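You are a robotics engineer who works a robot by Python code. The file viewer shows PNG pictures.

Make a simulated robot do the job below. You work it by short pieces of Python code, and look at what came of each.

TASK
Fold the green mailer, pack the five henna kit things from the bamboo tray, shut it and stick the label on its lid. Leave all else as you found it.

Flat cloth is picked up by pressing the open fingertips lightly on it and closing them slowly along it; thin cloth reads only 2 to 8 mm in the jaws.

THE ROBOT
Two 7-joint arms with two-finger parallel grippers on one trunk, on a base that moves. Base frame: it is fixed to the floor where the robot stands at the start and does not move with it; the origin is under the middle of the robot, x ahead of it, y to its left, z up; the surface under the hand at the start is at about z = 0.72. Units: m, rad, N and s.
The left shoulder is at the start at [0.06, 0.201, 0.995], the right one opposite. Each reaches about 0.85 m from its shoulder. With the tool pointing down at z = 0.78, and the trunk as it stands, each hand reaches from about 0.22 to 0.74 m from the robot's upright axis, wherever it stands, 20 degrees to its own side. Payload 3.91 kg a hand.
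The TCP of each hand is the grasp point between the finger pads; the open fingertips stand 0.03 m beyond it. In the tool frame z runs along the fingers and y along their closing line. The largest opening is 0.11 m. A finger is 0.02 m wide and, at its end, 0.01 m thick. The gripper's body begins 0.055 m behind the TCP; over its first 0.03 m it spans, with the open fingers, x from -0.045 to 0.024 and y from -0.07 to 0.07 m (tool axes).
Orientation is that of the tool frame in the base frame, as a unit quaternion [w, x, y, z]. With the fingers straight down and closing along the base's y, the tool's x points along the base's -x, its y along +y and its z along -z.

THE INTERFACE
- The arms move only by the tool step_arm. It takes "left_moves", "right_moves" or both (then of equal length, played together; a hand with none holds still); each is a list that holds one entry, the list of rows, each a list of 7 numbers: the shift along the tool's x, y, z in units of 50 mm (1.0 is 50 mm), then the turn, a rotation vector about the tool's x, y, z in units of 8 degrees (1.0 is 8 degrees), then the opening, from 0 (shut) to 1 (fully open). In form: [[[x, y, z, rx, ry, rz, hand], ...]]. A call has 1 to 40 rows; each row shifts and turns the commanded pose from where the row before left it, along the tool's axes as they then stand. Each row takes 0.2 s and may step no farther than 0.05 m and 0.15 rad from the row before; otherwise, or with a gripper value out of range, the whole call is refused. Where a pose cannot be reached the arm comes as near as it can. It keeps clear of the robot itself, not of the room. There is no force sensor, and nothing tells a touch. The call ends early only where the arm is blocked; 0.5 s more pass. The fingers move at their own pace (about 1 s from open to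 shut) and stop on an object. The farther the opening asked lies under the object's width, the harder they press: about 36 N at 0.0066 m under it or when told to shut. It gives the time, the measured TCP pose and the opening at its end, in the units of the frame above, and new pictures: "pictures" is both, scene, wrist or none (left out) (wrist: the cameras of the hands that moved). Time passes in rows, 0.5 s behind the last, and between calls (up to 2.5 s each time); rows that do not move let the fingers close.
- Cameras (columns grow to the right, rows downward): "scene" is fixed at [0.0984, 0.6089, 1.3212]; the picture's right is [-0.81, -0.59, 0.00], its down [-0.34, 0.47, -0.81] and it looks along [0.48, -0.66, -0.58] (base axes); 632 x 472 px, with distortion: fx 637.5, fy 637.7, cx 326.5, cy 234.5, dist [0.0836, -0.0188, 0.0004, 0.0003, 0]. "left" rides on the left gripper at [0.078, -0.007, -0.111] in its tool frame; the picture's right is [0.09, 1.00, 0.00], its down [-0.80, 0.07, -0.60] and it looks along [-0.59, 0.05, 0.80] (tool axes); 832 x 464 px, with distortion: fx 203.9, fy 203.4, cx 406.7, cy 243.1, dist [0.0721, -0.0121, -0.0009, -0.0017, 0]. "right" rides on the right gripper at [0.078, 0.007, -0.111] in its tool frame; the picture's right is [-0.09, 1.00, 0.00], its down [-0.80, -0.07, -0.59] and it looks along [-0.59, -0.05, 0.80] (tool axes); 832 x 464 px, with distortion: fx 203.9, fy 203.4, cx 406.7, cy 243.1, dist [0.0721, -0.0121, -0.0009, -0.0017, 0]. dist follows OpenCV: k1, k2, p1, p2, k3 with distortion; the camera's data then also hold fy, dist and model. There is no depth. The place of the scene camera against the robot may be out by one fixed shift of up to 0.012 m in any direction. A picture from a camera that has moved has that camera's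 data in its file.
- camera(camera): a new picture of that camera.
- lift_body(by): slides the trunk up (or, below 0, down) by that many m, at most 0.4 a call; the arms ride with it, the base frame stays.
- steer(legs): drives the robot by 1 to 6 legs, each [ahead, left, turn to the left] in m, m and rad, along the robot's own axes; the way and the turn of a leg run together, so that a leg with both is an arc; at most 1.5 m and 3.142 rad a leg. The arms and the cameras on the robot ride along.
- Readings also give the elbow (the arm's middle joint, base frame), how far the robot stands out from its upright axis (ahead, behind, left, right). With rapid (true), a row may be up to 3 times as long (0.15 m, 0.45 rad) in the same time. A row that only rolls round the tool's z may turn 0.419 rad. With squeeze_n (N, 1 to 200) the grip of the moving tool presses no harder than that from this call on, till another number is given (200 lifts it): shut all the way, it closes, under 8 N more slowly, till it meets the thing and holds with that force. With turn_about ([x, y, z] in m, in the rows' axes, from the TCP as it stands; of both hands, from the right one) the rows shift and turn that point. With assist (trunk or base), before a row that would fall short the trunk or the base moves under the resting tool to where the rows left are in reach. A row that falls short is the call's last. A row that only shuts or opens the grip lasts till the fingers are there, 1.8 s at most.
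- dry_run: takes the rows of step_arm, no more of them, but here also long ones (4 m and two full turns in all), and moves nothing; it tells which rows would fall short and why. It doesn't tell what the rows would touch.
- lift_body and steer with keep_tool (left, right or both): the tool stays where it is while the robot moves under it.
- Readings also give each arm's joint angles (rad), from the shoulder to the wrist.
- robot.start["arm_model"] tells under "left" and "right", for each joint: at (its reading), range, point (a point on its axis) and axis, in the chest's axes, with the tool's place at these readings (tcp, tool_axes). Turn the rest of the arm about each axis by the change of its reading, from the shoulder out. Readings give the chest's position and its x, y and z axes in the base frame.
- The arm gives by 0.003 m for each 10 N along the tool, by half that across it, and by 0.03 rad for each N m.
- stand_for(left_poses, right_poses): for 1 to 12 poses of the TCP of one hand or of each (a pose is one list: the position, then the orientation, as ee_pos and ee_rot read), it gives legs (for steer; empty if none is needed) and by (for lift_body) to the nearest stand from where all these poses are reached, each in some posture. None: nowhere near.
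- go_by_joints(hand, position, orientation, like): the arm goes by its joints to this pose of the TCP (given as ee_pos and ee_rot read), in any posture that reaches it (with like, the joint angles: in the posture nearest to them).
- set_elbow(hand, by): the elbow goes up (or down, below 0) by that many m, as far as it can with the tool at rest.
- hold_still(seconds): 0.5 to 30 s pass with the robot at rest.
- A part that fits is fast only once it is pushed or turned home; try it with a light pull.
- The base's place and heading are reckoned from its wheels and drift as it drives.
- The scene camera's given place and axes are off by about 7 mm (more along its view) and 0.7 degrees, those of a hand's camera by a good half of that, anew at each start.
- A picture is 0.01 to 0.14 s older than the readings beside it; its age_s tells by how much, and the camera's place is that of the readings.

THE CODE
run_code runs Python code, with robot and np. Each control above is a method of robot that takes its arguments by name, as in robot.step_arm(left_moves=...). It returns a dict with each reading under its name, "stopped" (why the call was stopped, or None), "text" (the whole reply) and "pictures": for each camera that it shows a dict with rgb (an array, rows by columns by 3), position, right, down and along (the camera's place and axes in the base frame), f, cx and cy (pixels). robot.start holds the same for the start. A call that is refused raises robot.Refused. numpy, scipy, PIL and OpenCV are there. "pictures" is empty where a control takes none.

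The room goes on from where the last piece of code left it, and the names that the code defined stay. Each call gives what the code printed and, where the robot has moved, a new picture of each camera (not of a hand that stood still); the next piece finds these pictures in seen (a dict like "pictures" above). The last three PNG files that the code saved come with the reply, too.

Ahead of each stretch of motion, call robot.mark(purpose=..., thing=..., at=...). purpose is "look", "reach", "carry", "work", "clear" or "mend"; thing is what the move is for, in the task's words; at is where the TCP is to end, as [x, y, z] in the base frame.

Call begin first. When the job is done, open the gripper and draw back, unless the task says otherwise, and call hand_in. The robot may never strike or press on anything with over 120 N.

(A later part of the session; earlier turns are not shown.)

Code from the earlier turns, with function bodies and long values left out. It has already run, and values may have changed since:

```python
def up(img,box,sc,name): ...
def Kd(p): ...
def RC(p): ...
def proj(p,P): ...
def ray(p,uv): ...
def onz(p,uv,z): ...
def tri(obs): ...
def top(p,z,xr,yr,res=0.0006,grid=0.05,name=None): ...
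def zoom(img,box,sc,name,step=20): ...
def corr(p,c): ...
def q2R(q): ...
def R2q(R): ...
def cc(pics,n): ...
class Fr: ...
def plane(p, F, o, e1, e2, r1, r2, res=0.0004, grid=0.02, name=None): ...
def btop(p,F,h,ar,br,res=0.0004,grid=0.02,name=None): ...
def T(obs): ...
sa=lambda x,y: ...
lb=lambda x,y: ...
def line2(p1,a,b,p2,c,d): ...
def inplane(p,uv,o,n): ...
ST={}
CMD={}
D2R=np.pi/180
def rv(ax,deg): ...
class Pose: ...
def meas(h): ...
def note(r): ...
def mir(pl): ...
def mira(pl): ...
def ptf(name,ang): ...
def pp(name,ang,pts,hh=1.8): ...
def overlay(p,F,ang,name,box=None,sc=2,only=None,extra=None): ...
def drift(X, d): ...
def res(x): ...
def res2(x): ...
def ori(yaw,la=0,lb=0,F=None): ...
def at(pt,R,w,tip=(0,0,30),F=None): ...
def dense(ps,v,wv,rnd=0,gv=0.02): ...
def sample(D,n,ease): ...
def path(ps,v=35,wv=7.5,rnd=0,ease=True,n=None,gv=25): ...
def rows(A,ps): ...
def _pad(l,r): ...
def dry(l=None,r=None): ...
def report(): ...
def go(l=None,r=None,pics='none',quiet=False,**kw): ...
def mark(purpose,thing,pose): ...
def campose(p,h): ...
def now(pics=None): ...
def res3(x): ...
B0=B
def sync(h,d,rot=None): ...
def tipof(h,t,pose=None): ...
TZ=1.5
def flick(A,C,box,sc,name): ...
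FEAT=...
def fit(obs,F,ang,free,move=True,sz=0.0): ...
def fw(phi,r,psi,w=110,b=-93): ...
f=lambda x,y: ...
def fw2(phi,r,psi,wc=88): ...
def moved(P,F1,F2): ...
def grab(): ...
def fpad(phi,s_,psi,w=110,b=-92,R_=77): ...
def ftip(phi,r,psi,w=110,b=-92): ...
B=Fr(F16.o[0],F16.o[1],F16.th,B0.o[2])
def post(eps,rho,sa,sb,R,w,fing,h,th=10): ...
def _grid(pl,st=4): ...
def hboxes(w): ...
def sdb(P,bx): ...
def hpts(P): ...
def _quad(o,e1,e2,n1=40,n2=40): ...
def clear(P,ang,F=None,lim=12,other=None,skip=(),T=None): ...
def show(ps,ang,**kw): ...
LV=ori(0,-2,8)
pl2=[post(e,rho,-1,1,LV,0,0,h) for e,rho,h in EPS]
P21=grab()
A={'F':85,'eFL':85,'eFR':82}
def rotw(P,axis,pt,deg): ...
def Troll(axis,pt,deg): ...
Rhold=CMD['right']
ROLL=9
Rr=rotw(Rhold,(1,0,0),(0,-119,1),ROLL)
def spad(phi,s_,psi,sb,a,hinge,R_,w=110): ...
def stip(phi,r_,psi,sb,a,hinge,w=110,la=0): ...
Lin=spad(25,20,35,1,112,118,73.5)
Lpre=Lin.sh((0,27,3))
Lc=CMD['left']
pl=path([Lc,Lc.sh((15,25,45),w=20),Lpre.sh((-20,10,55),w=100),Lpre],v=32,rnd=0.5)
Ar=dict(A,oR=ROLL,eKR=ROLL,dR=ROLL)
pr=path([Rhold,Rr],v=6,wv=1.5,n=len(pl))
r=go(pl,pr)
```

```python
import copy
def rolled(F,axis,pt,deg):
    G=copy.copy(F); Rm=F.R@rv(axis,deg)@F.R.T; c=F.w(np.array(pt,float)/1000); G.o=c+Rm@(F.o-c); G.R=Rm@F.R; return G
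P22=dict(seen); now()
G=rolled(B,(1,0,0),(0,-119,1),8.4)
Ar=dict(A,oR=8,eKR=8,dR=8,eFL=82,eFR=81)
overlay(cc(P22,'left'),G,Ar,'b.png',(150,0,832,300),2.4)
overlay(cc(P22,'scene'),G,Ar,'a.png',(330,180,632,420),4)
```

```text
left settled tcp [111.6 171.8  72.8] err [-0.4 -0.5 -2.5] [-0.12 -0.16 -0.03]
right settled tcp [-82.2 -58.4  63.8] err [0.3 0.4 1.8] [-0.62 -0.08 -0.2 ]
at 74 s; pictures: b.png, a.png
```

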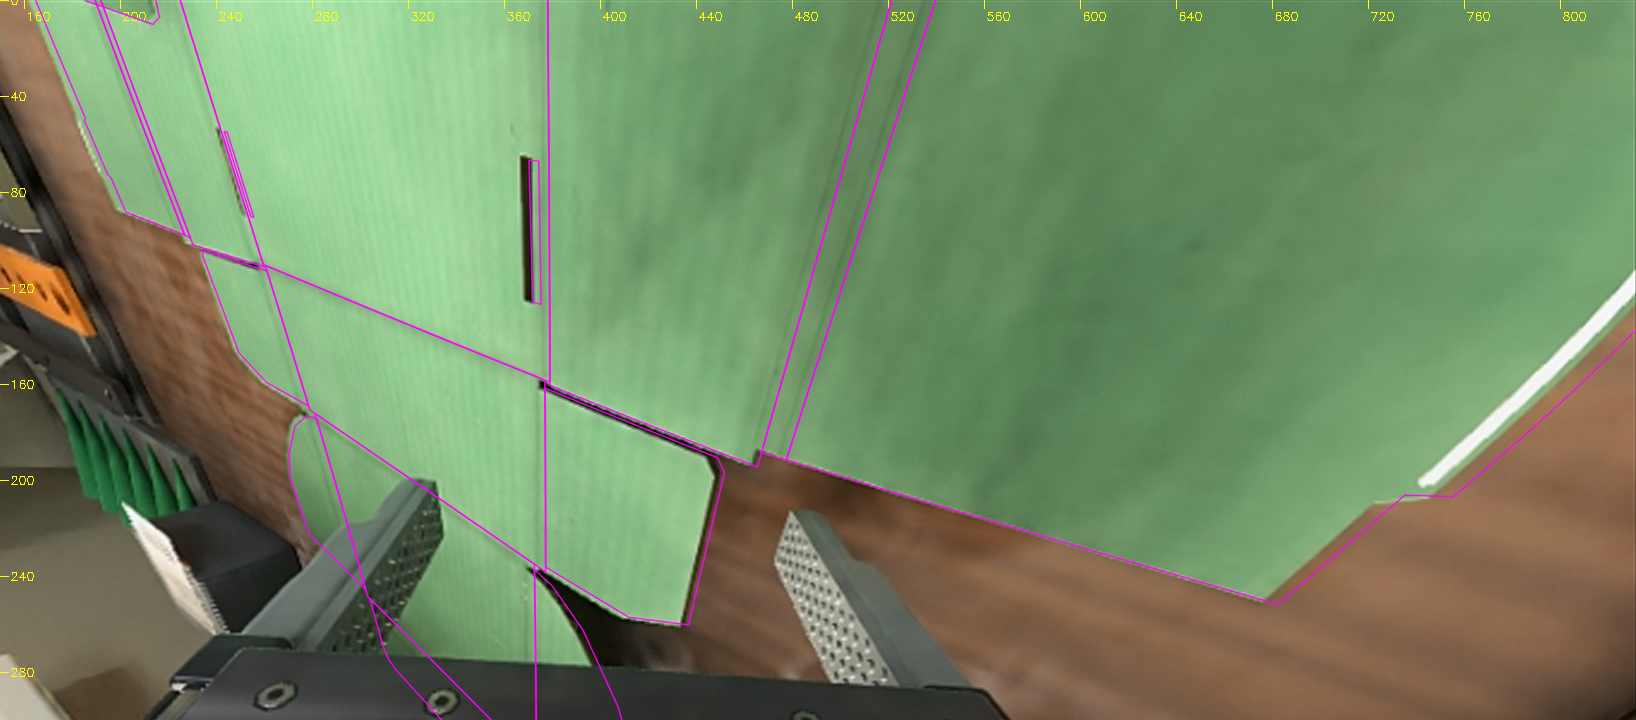

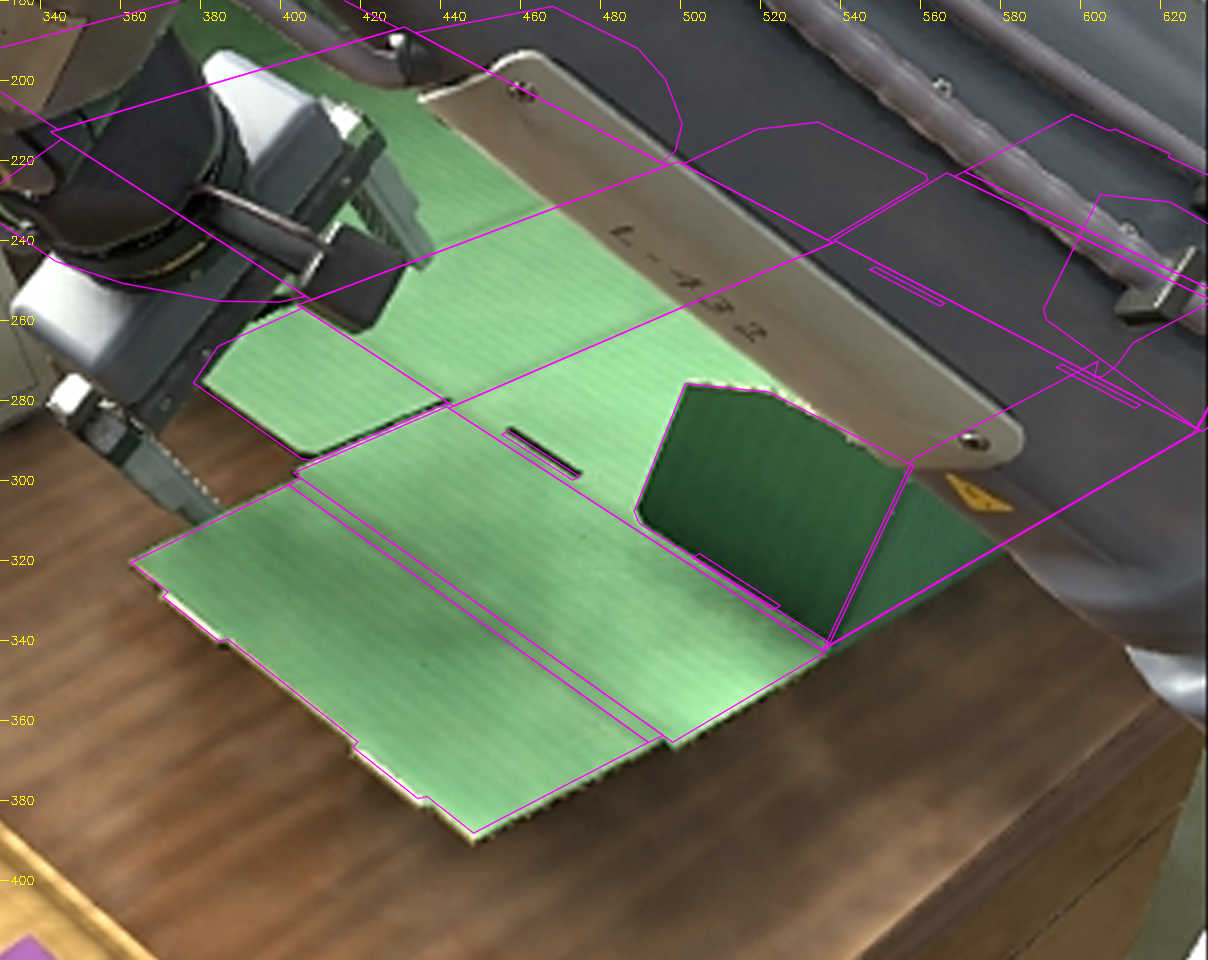

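```python
sync('left',(-1.3,0.2,-0.5))
Lin=spad(25,20,35,1,112,118,73.5)
pl=path([CMD['left'],Lin],v=12)
n0=len(pl)
Rflat=Rhold.sh((0,0,-2))
pr=[CMD['right']]*n0+path([CMD['right'],Rflat],v=5,wv=2.2)
pl+=[Lin]*(len(pr)-n0-1)
pl+=[spad(p,20,35,1,112,118,73) for p in(29,36,45,54)]+[stip(p,r_,ps,1,112,118) for p,r_,ps in[(65,52,32),(78,53,28),(92,54,24),(106,54,20),(120,54,17),(134,54,14),(147,53,11),(157,53,9),(163,53,8),(165,53,8),(165,53,8),(156,53,9),(141,54,10),(124,55,10),(106,56,10),(88,58,10),(72,62,10)]]
dry(pl,pr)
mark('work','green mailer back ear',pl[-8])
r=go(pl,pr)
```

```text
dry(30 rows): every row is in reach
t 80.7 rows 30
left tcp [111.8  89.2 101. ] err [-0.2  0.1  0.7] rot err [-0.04 -0.13  0.21] w 107.9/110.0 [-0.251, 0.815, -0.075, 1.611, -0.187, 0.737, 0.454]
right tcp [-83.9 -50.1  52.2] err [-1.4 -0.1  2.3] rot err [ 0.05 -0.14 -0.43] w 2.7/0.0 [-0.489, 0.742, -0.103, 2.258, -0.972, 0.339, -0.333]
at 81 s; pictures: scene, right, left
```

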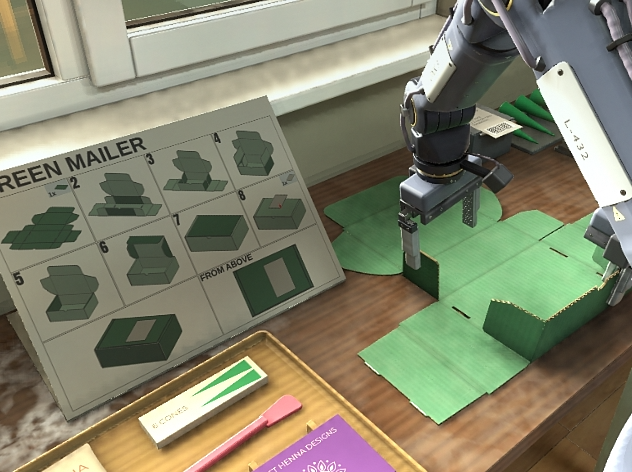

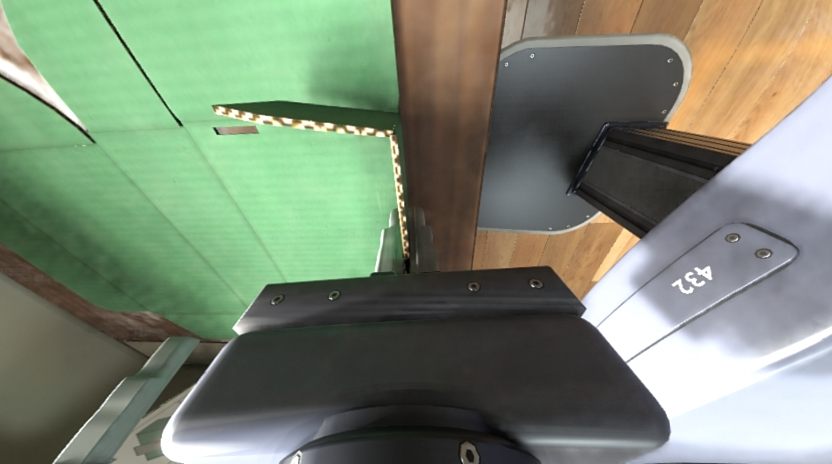

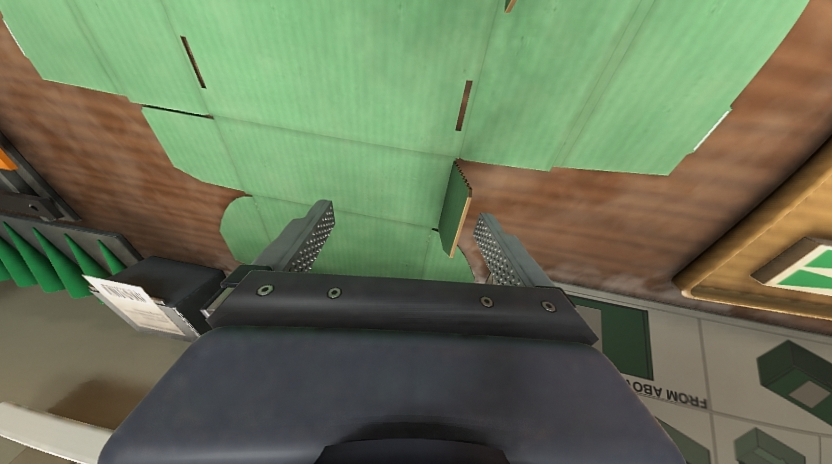

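```python
P23=dict(seen); now()
A={'F':85,'eFL':82,'eFR':81,'eKL':83}
overlay(cc(P23,'left'),B,A,'b.png',(100,0,700,300),2.6)
overlay(cc(P23,'scene'),B,A,'a.png',(330,170,632,430),4)
def kpull(k,e1,w,e2=72.3,b=123,dh=0):
    c,s_=np.cos(k*D2R),np.sin(k*D2R)
    return at((77.5+e2*c-e1*s_,b,TZ+1+e2*s_+e1*c+dh),ori(-90),w,tip=(0,w/2,30))
Lc=CMD['left']; k0=kpull(0,33,104,e2=82)
pl1=path([Lc,Lc.sh((0,6,26)),k0.sh((0,-4,55)),k0],v=25,wv=8,rnd=0.5)
KS=[(0,33,104,75),(3,33,104,72.3),(8,33.5,104,72.3),(15,34,104,72.3),(23,35,104,72.3),(31,36,104,72.3),(39,37,102,72.3),(47,38,98,72.3),(55,39,94,72.3),(63,40,88,72.3),(71,41,82,72.3),(78,42,78,72.3),(84,42.5,76,72.3),(89,43,76,72.3),(92,43,76,72.3)]
pl2=[kpull(*q) for q in KS]
show(pl1,A,other=CMD['right']); show(pl2,[dict(A,K=q[0],F=85 if q[0]<40 else 90) for q in KS],other=CMD['right'])
dry(pl1+pl2)
```

```text
left settled tcp [113.1  89.2 100. ] err [ 1.1  0.1 -0.3] [-0.05 -0.11  0.03]
right settled tcp [-81.9 -48.4  52.3] err [0.6 1.6 2.4] [-0.01 -0.27 -0.46]
0 [112.  91. 110.] 110 
1 [112.  96. 125.] 110 
2 [111.  98. 125.] 109 
3 [111. 100. 125.] 109 
4 [111. 102. 125.] 108 
5 [110. 104. 124.] 108 
6 [110. 106. 124.] 107 
7 [110. 108. 123.] 107 
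8 [109. 110. 123.] 106 
9 [109. 112. 122.] 106 
10 [108. 114. 122.] 105 
11 [108. 116. 121.] 105 
12 [108. 119. 118.] 104 
13 [108. 121.  95.] 104 
14 [108. 122.  75.] 104 eKL/tip+ 9.8
15 [108. 123.  66.] 104 eKL/tip+ 9.2
0 [101. 123.  66.] 104 eKL/tip+ 2.2
1 [ 96. 123.  69.] 104 eKL/tip+ -0.2
2 [ 92. 123.  76.] 104 eKL/tip+ 0.0
3 [ 87. 123.  84.] 104 eKL/tip+ 0.3
4 [ 78. 123.  93.] 104 eKL/tip+ 0.2
5 [ 69. 123. 101.] 104 eKL/tip+ 1.0
6 [ 59. 123. 107.] 102 eKL/tip+ 0.8
7 [ 50. 123. 111.] 98 eKL/tip+ 1.0
8 [ 40. 123. 114.] 94 eKL/tip+ 1.4
9 [ 31. 123. 115.] 88 eKL/tip+ 1.2
10 [ 21. 123. 114.] 82 eFL/tip- 11.2; eKL/tip+ 1.5
11 [ 12. 123. 112.] 78 eFL/tip- 8.6; eKL/tip+ 1.6
12 [  5. 123. 109.] 76 eFL/tip- 5.0; eKL/tip+ 1.5
13 [ -2. 123. 106.] 76 eFL/tip- 1.3; eKL/tip+ 1.1
14 [ -6. 123. 103.] 76 eFL/tip- -1.1; eKL/tip+ 0.7; lid/body 6.6; dL/body 6.6
dry(31 rows): every row is in reach
at 81 s; pictures: scene, b.png, a.png
```

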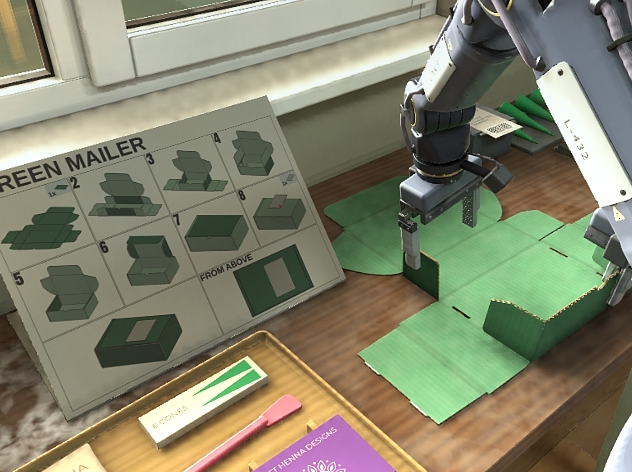

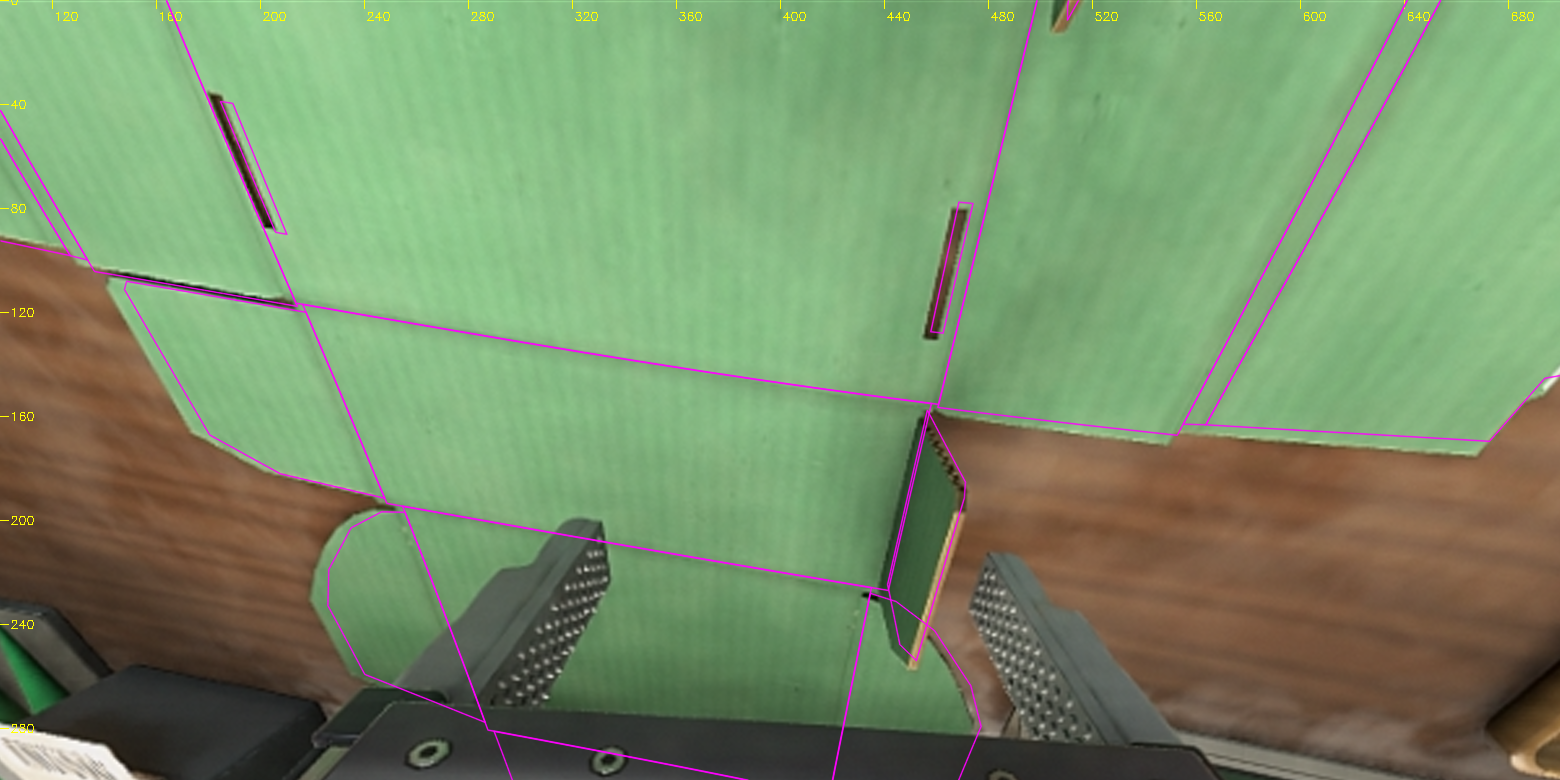

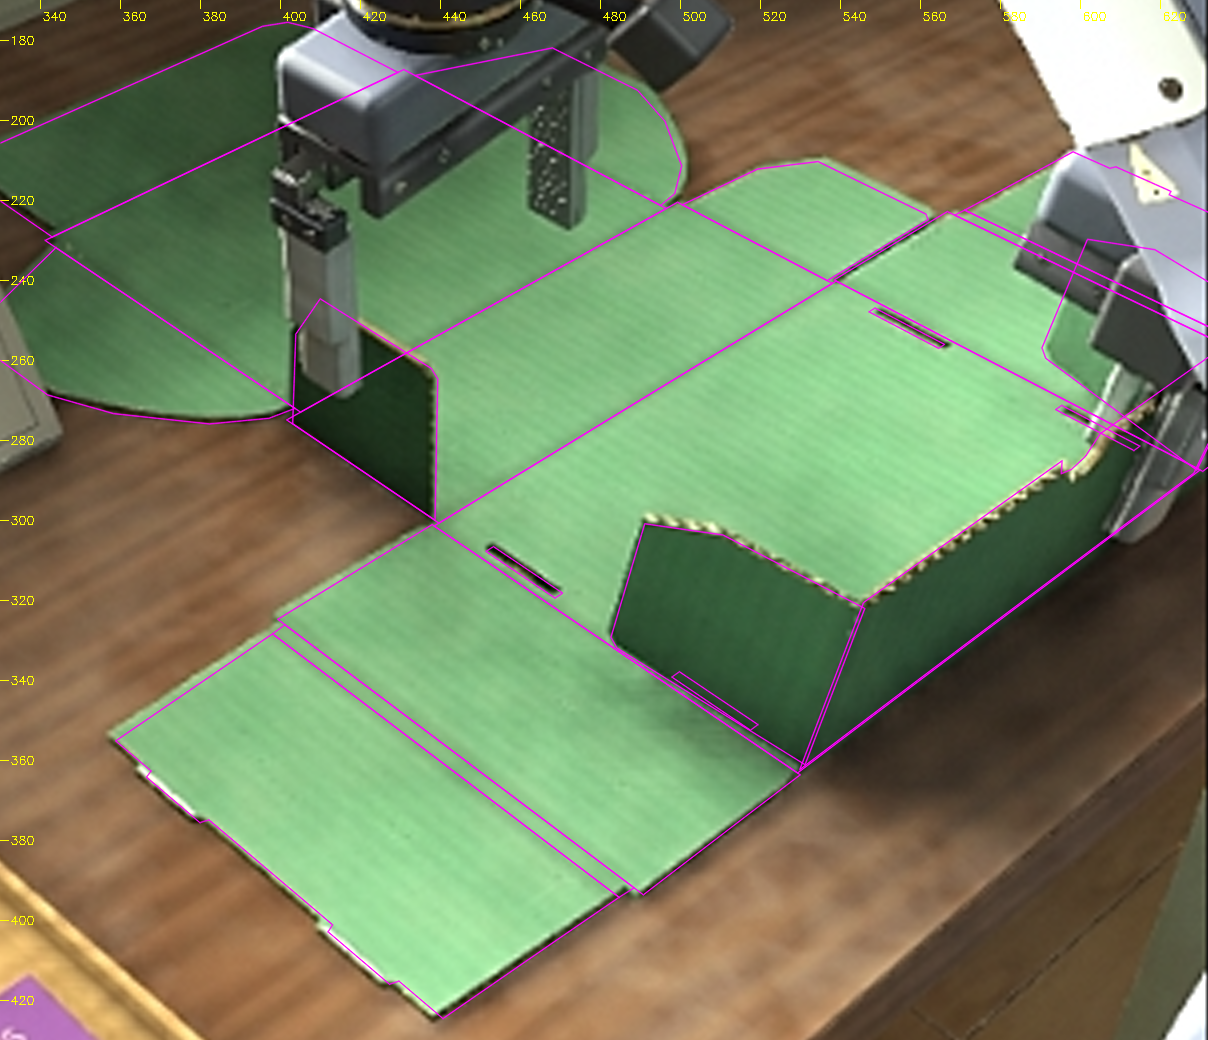

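```python
ob=[(cc(P23,'left'),k,(100+x/2.6,y/2.6)) for k,(x,y) in dict(cRB=(297,306),sRBf=(214,93),sRBb=(269,227),sLBf=(960,208),sLBb=(931,339),iLb=(1478,455),lL=(862,595),eRB2=(191,432)).items()]+[(cc(P23,'scene'),k,(330+x/4,170+y/4)) for k,(x,y) in dict(iLf=(436,1017),iLb=(108,734),cRB=(833,279),sLBb=(488,546),sLBf=(559,592)).items()]
F23,_=fit(ob,B,A,[],sz=1); B=Fr(F23.o[0],F23.o[1],F23.th,B0.o[2]); print(B)
Lc=CMD['left']; k0=kpull(0,33,104,e2=82)
pl1=path([Lc,Lc.sh((0,6,26)),k0.sh((0,-4,55)),k0],v=25,wv=8.3,rnd=0.5)
mark('reach','green mailer back wall',k0)
r=go(pl1,None)
```

```text
shift [ 0.08 -1.26 -0.69  0.57] {'F': 85.0, 'eFL': 82.0, 'eFR': 81.0, 'eKL': 83.0} res [2.1 0.7 0.6 0.2 0.6 0.9 0.3 2.5 1.5 0.5 0.9 0.7 0.6]
Fr(0.2884,-0.1453,-14.15deg,0.7191)
t 84.3 rows 16
left tcp [107.2 124.4  66.8] err [-0.3  1.4  1.3] rot err [ 0.09 -0.07  0.25] w 104.9/104.0 [-0.082, 0.887, 0.15, 1.618, -0.654, 0.824, -0.784]
right tcp [-83.4 -49.8  52.2] err [-1.4 -0.1  2.3] rot err [-0.02 -0.23 -0.27] w 2.7/0.0 [-0.489, 0.742, -0.103, 2.258, -0.972, 0.339, -0.333]
at 84 s; pictures: scene, left
```

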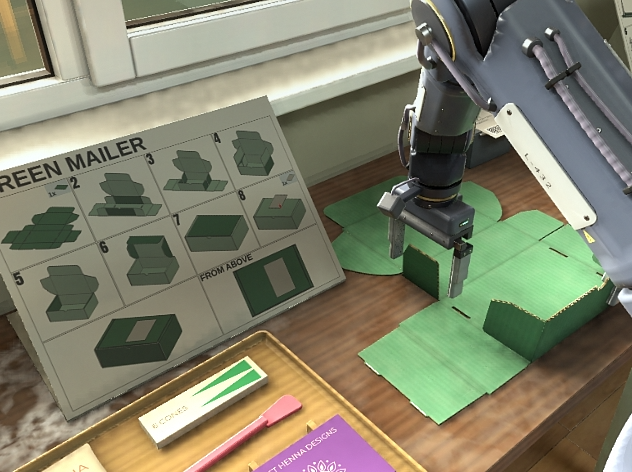

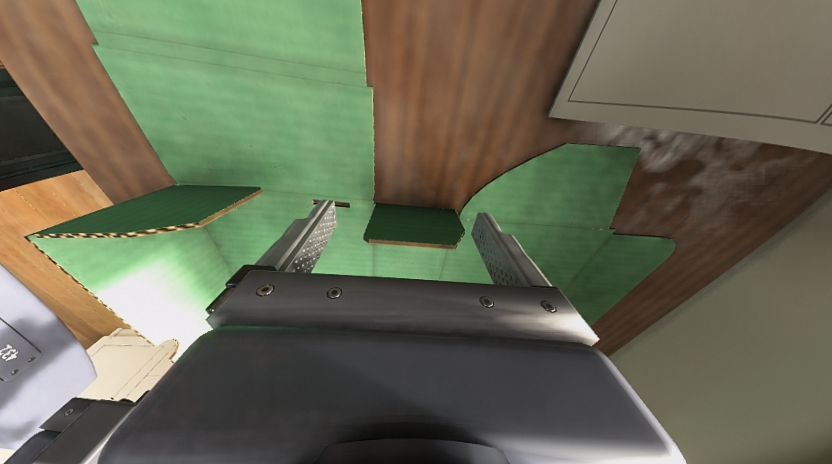

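```python
pl2=[kpull(*q) for q in KS]
Rp=CMD['right'].sh((0,0,-2))
pr=[Rp]*6+[rotw(Rp,(0,1,0),(-78,0,-1.5),d) for d in(0.7,1.5,2.5,3.5,4.4,5)]
mark('work','green mailer back wall',pl2[-1])
r=go(pl2,pr)
```

```text
t 87.6 rows 15
left tcp [ -7.4 121.4 114.5] err [-1.4 -1.6 11.2] rot err [ 0.31 -1.84  0.34] w 75.0/76.0 [-0.222, 0.611, 0.145, 2.035, -0.684, 0.724, -0.552]
right tcp [-80.4 -49.6  51.4] err [-2.7  0.1  3.3] rot err [ 0.12 -0.14  0.39] w 2.7/0.0 [-0.335, 0.756, 0.045, 2.18, -0.84, 0.485, -0.522]
at 88 s; pictures: scene, right, left
```

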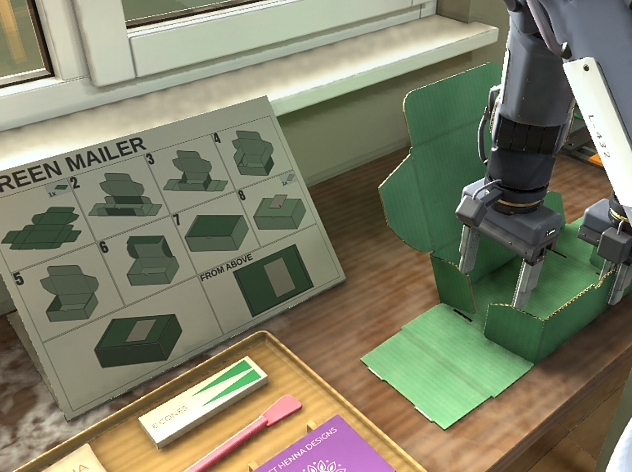

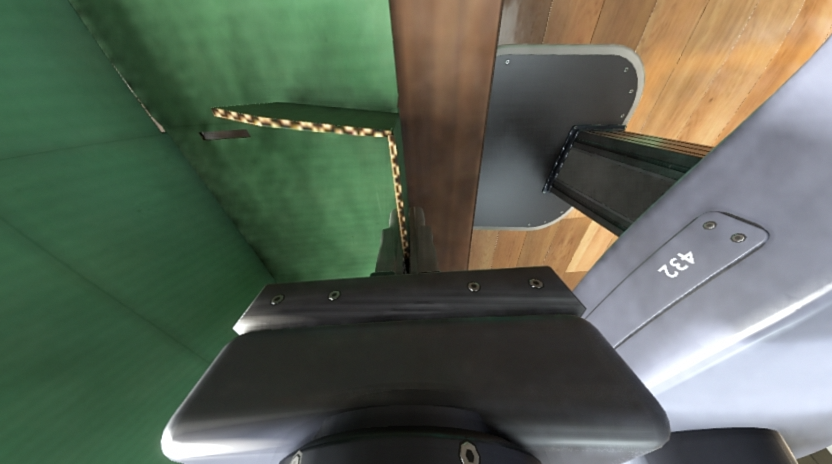

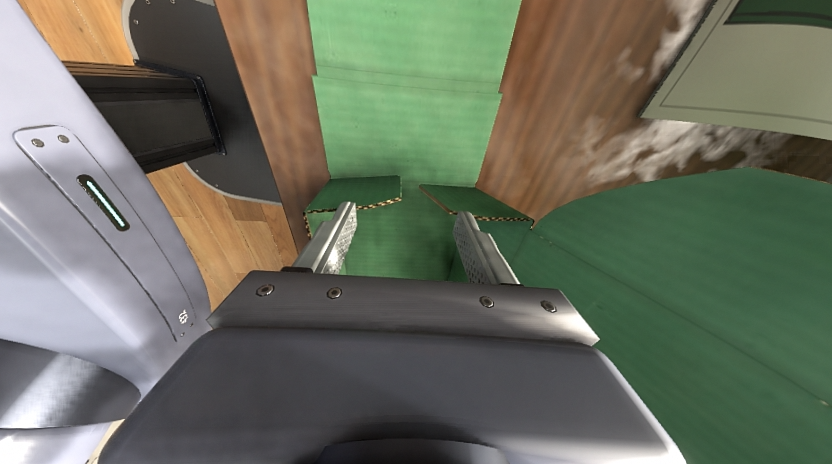

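```python
P24=dict(seen); now()
pL=cc(P24,'left'); pS=cc(P24,'scene'); pR=cc(P24,'right')
FEAT.update(oLf=('oL',(-79.3,199.8)),oLb=('oL',(78.8,199.8)),kTL=('K',(156,118)),dL1=('dL',(275,178)),dL0=('dL',(299,110)),fTL=('F',(-155.7,117.6)))
ob=[(pL,k,v) for k,v in dict(oLf=(313,75),oLb=(502,93),kTL=(533,225),fTL=(304,213),eLF2=(401,198),eLB2=(421,189)).items()]+[(pS,k,v) for k,v in dict(iLf=(445,429),iLb=(361,360),dL1=(379,188),dL0=(409,155),fTL=(544,322)).items()]+[(pR,k,v) for k,v in dict(cRB=(165,132),sRBb=(201,135),sRBf=(247,134),fwR=(392,135)).items()]
A={'F':90,'eFL':82,'eFR':81,'eKL':83,'K':77}
F24,A24=fit(ob,B,A,['K','lid','F','eKL','eFL'],sz=1); print(F24)
overlay(pL,F24,A24,'b.png',(270,40,700,300),3.6)
overlay(pS,F24,A24,'a.png',(340,50,632,440),3)
overlay(pR,F24,A24,'c.png',(0,0,480,300),3)
print(np.round(F24.l(meas('left').pt((0,0.038,0.03)))*1000,1))
```

```text
left settled tcp [ -6.3 120.4 112.4] err [-0.3 -2.6  9.2] [ 0.49 -1.74  0.21]
right settled tcp [-79.8 -48.4  53. ] err [-2.1  1.3  4.9] [ 0.04 -0.06  0.24]
shift [-1.36  2.38  1.25  0.12] {'F': 88.6, 'eFL': 82.0, 'eFR': 81.0, 'eKL': 71.6, 'K': 80.3, 'lid': -22.0} res [ 1.9  1.5 15.5  1.2  0.8 13.9  2.8  2.9  1.7  1.6  3.1  1.8  1.2  1.9  2.1]
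Fr(0.2876,-0.1426,-12.90deg,0.7193)
[ 35.5 118.6  85.6]
at 88 s; pictures: b.png, a.png, c.png
```

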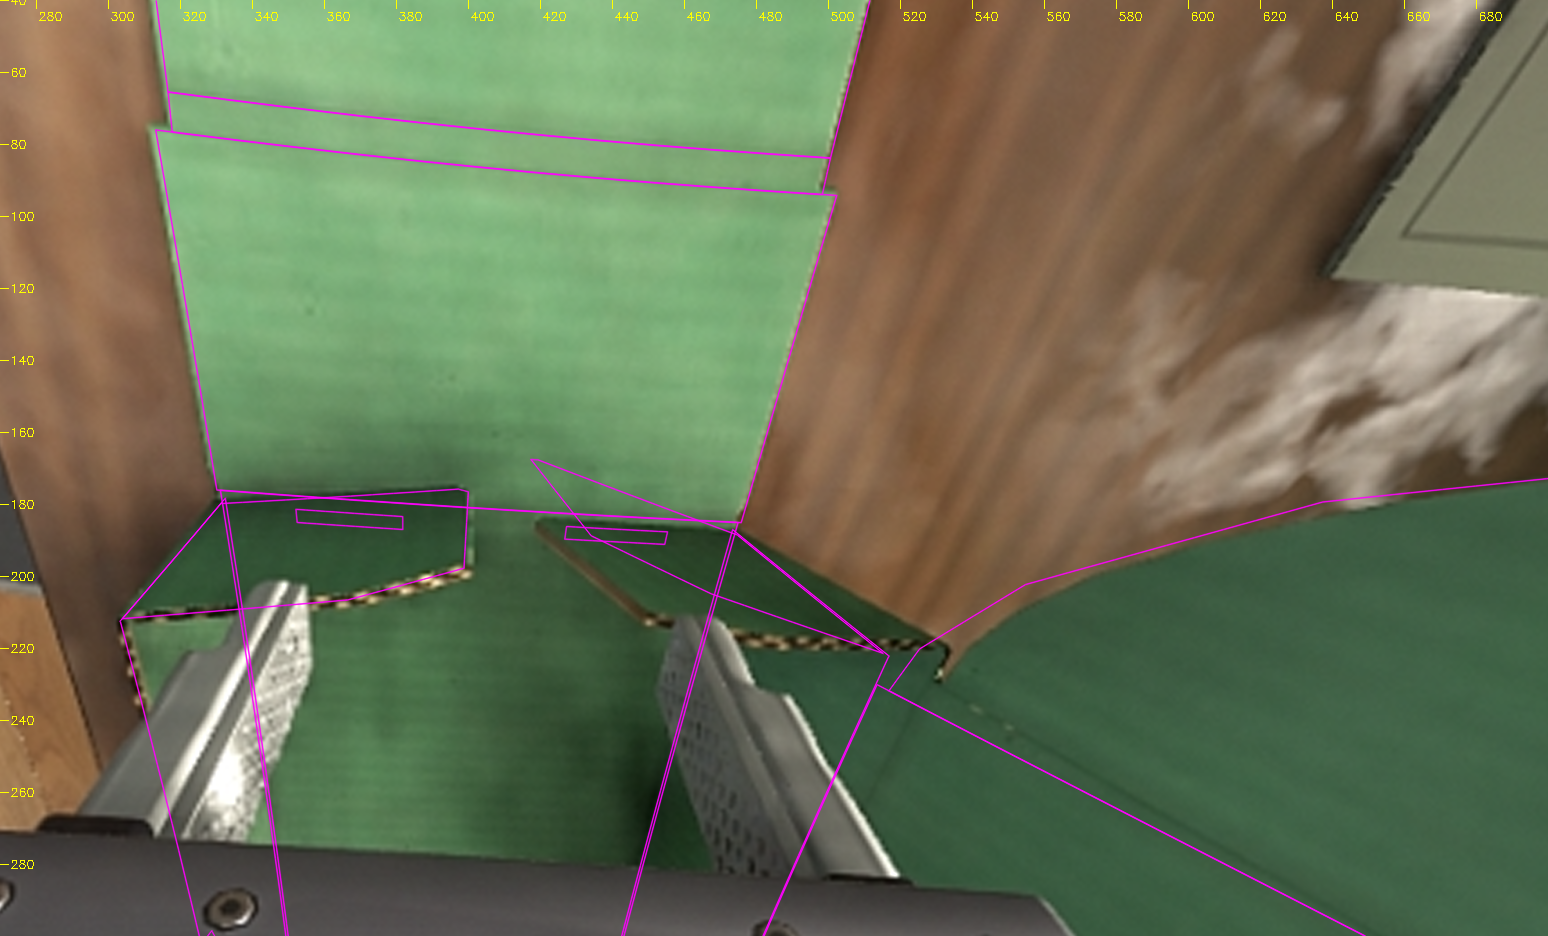

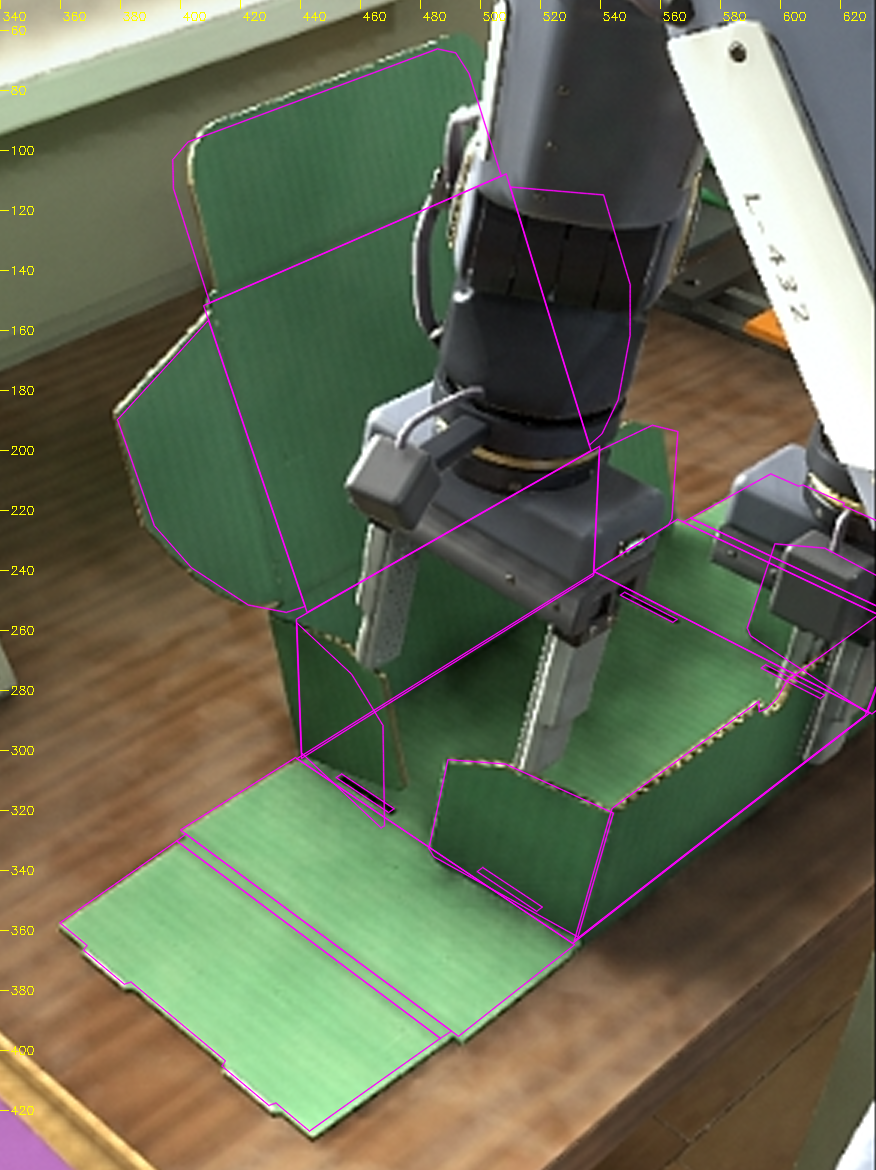

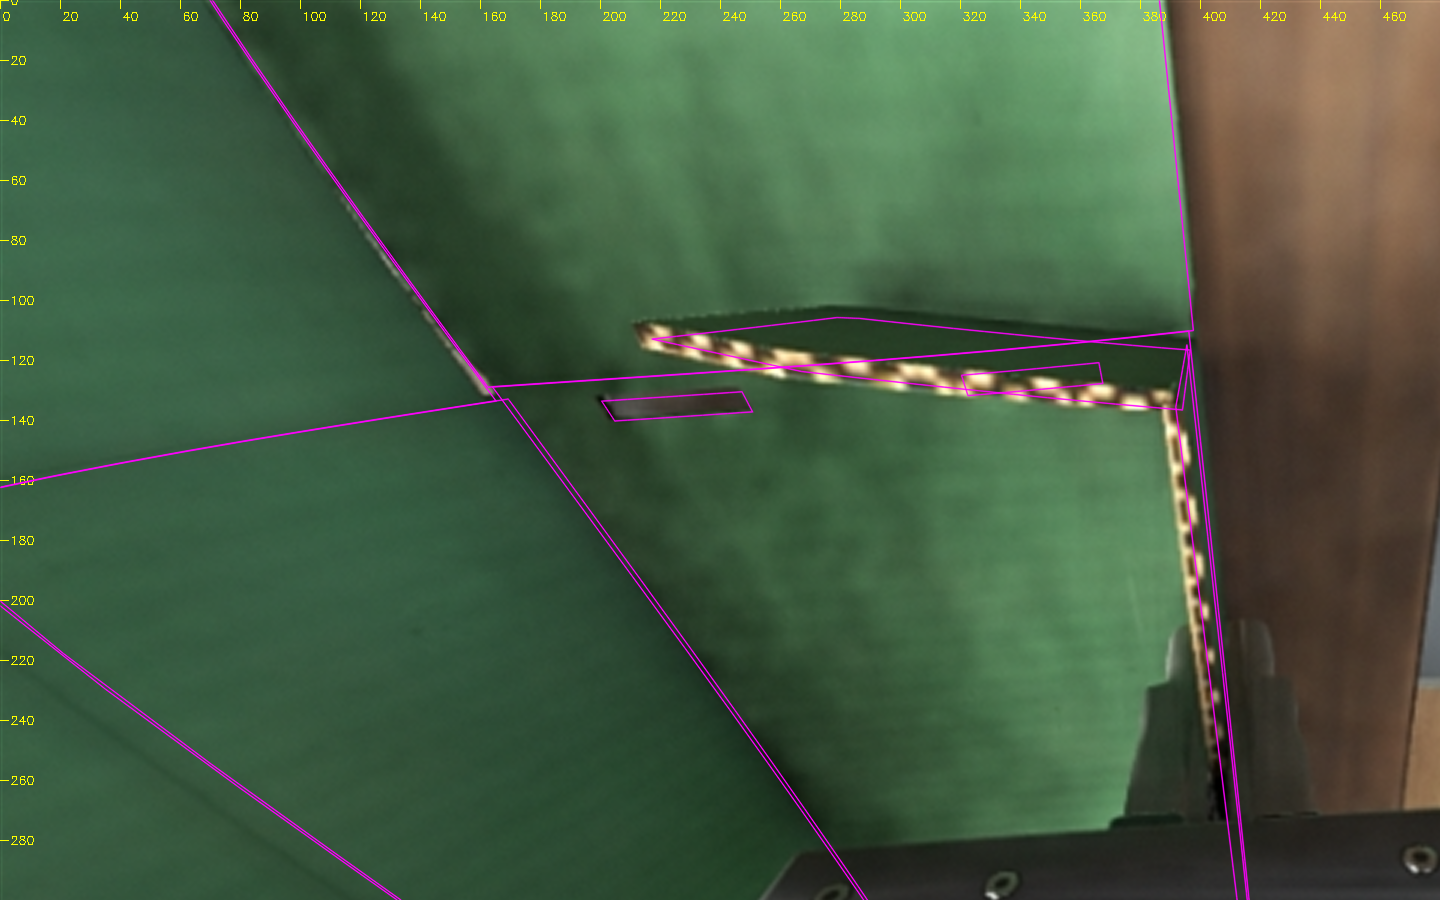

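```python
FEAT.update(eLB3=('eKL',(84,191)),eLB2=('eKL',(137.3,191)),eLB1=('eKL',(150.5,166)),tuL=('tuck',(377,88)),eRB1=('eKR',(150.5,-166)))
ob=[(pL,k,v) for k,v in dict(oLf=(313,75),oLb=(502,93),kTL=(533,221),fTL=(304,213),eLF2=(401,198),eLB3=(419,186),eLB2=(450,212.5),lL=(531,229)).items()]+[(pS,k,v) for k,v in dict(iLf=(445,429),iLb=(361,360),dL1=(379,188),dL0=(409,155),fTL=(544,322),eRB2=(560,194),kTL=(430,254),tuL=(412,90)).items()]+[(pR,k,v) for k,v in dict(cRB=(165,132),sRBb=(201,135),sRBf=(247,134),fwR=(392,135)).items()]
F24,A24=fit(ob,B,dict(A,K=66),['K','lid','F','eKL','eFL','tuck','eKR'],sz=1); print(F24)
B=Fr(F24.o[0],F24.o[1],F24.th,B0.o[2]); A=dict(A24)
overlay(pS,B,A,'a.png',(340,50,632,440),3)
def eargrip(K,e1,e2,lean,w,sb=-1):
    Rk=rv((0,-1,0),K-90); R=B.R@Rk@B.R.T@ori(-sb*90,0,sb*lean)
    pt=np.array([77.5,0,TZ+0.75])+Rk@np.array([0,sb*(118+e1),e2])
    return at(pt,R,w)
Eg=eargrip(A['K'],42,20,37,34)
Ep=Pose(Eg.pt((0,0,-0.062)),Eg.R,0.04)
Rc=CMD['right']
pr=[Rc.sh((0,0,3.5),w=26)]+path([Rc.sh((0,0,3.5),w=26),Rc.sh((-3,-5,82),w=30),Pose(B.w([-0.03,-0.19,0.14]),ori(90,3,-15),0.04),Pose(Ep.pt((0,0,-0.05)),Eg.R,0.04),Ep,Eg],v=32,rnd=0.45)
show(pr,dict(A,F=80),other=meas('left'))
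dry(None,pr)
```

```text
shift [-1.2   2.19  1.31 -0.81] {'F': 88.5, 'eFL': 82.1, 'eFR': 81.0, 'eKL': 82.1, 'K': 68.5, 'lid': -3.0, 'tuck': 6.2, 'eKR': 1.3} res [1.3 0.9 1.2 1.1 1.  0.5 1.  0.5 2.4 2.4 0.9 1.  2.5 1.7 0.5 3.3 1.4 1.3 2.4 3.3]
Fr(0.2878,-0.1429,-12.84deg,0.7183)
0 [-78. -50.  52.] 26 F/fin+ -0.6
1 [-78. -51.  64.] 27 F/fin+ 0.2
2 [-79. -53.  91.] 28 F/tip+ 1.9
3 [-79. -58. 121.] 30 
4 [-70. -83. 132.] 32 
5 [ -59. -112.  134.] 34 
6 [ -49. -141.  136.] 36 
7 [ -38. -169.  138.] 38 
8 [ -19. -193.  139.] 40 
9 [  10. -204.  137.] 40 
10 [  39. -214.  134.] 40 
11 [  67. -225.  132.] 40 
12 [  96. -235.  129.] 40 
13 [ 121. -238.  118.] 40 
14 [ 114. -220.   95.] 40 
15 [ 105. -201.   72.] 38 
16 [  97. -185.   52.] 35 
17 [  94. -178.   43.] 34 dR/body 11.2; table 3.9
dry(18 rows): every row is in reach
at 88 s; pictures: scene, a.png
```

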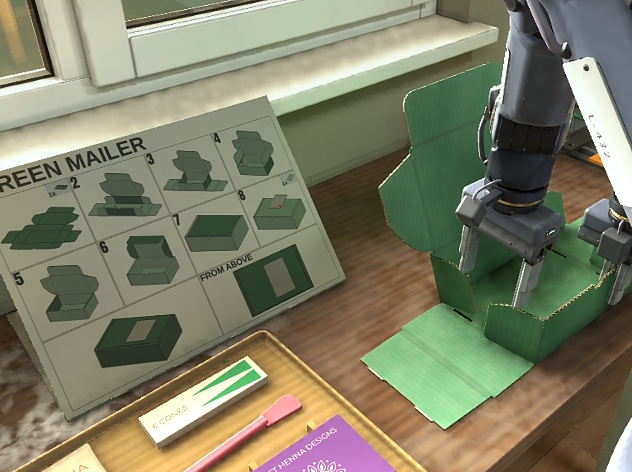

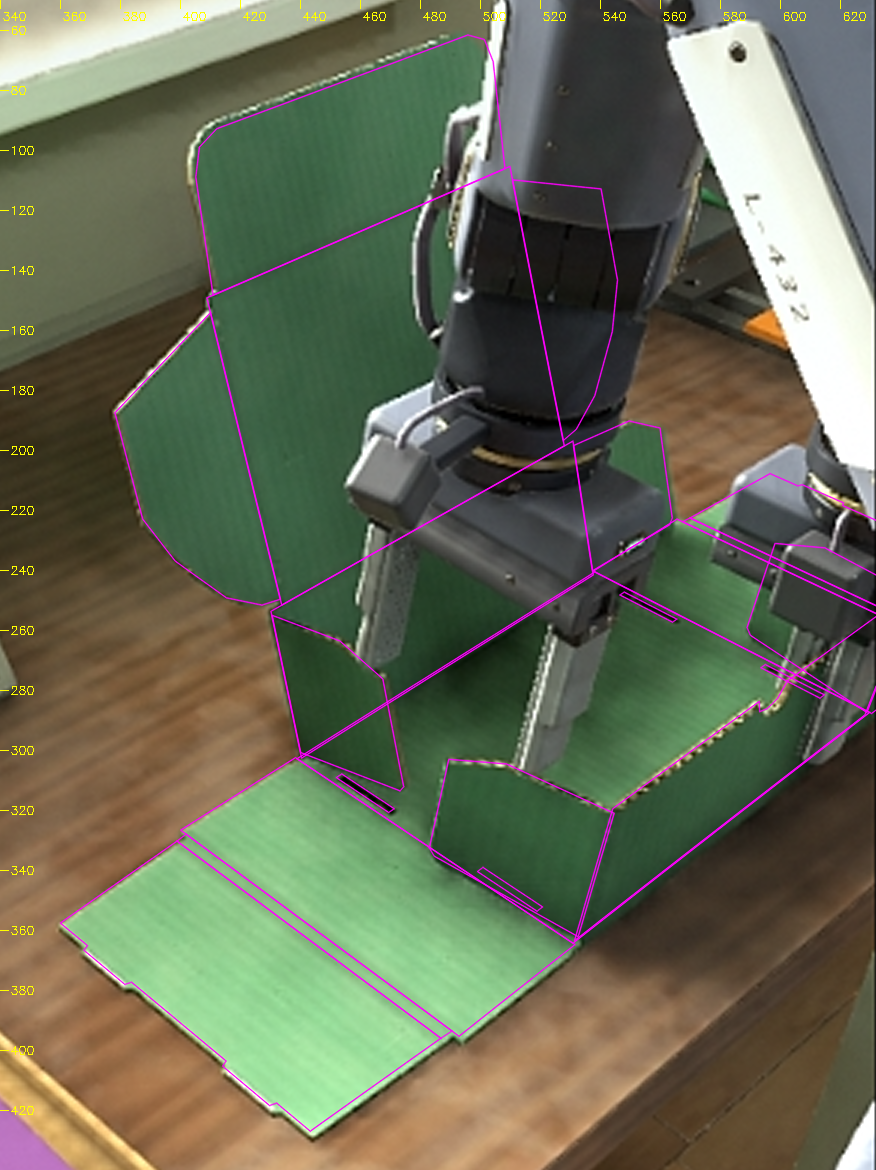

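```python
Eg=eargrip(A['K'],42,25,37,34)
Ep=Pose(Eg.pt((0,0,-0.058)),Eg.R,0.04)
pr=[Rc.sh((0,0,3.5),w=30)]+path([Rc.sh((0,0,3.5),w=30),Rc.sh((-5,-5,80),w=36),Pose(B.w([-0.03,-0.19,0.135]),ori(90,3,-15),0.04),Pose(Ep.pt((0,0,-0.035)),Eg.R,0.04),Ep],v=32,rnd=0.45)
show(pr[-8:],dict(A,F=80),other=meas('left'))
mark('reach','green mailer back ear',Eg)
r=go(None,pr)
P25=grab()
overlay(cc(P25,'scene'),B,dict(A,F=80),'a.png',(340,50,632,440),3)
overlay(cc(P25,'left'),B,dict(A,F=80),'b.png',(270,40,700,300),3.6)
overlay(cc(P25,'right'),B,dict(A,F=80),'c.png',(150,0,832,300),2.4)
```

```text
0 [ -36. -174.  134.] 40 
1 [ -13. -194.  133.] 40 
2 [  17. -203.  129.] 40 
3 [  46. -212.  126.] 40 
4 [  76. -221.  122.] 40 
5 [ 106. -229.  118.] 40 
6 [ 116. -220.  100.] 40 
7 [ 112. -213.   91.] 40 
t 91.8 rows 15
left tcp [ -2.9 119.1 114.5] err [-0.9 -1.8 11.2] rot err [ 0.43 -1.83  0.5 ] w 74.9/76.0 [-0.223, 0.607, 0.143, 2.035, -0.682, 0.726, -0.548]
right tcp [ 111.2 -213.2   90.2] err [-1.2 -0.2 -0.8] rot err [0.08 0.01 0.02] w 39.7/40.0 [0.387, 1.103, 0.346, 0.974, -0.094, 1.52, -1.635]
at 92 s; pictures: scene, right, a.png, b.png, c.png
```

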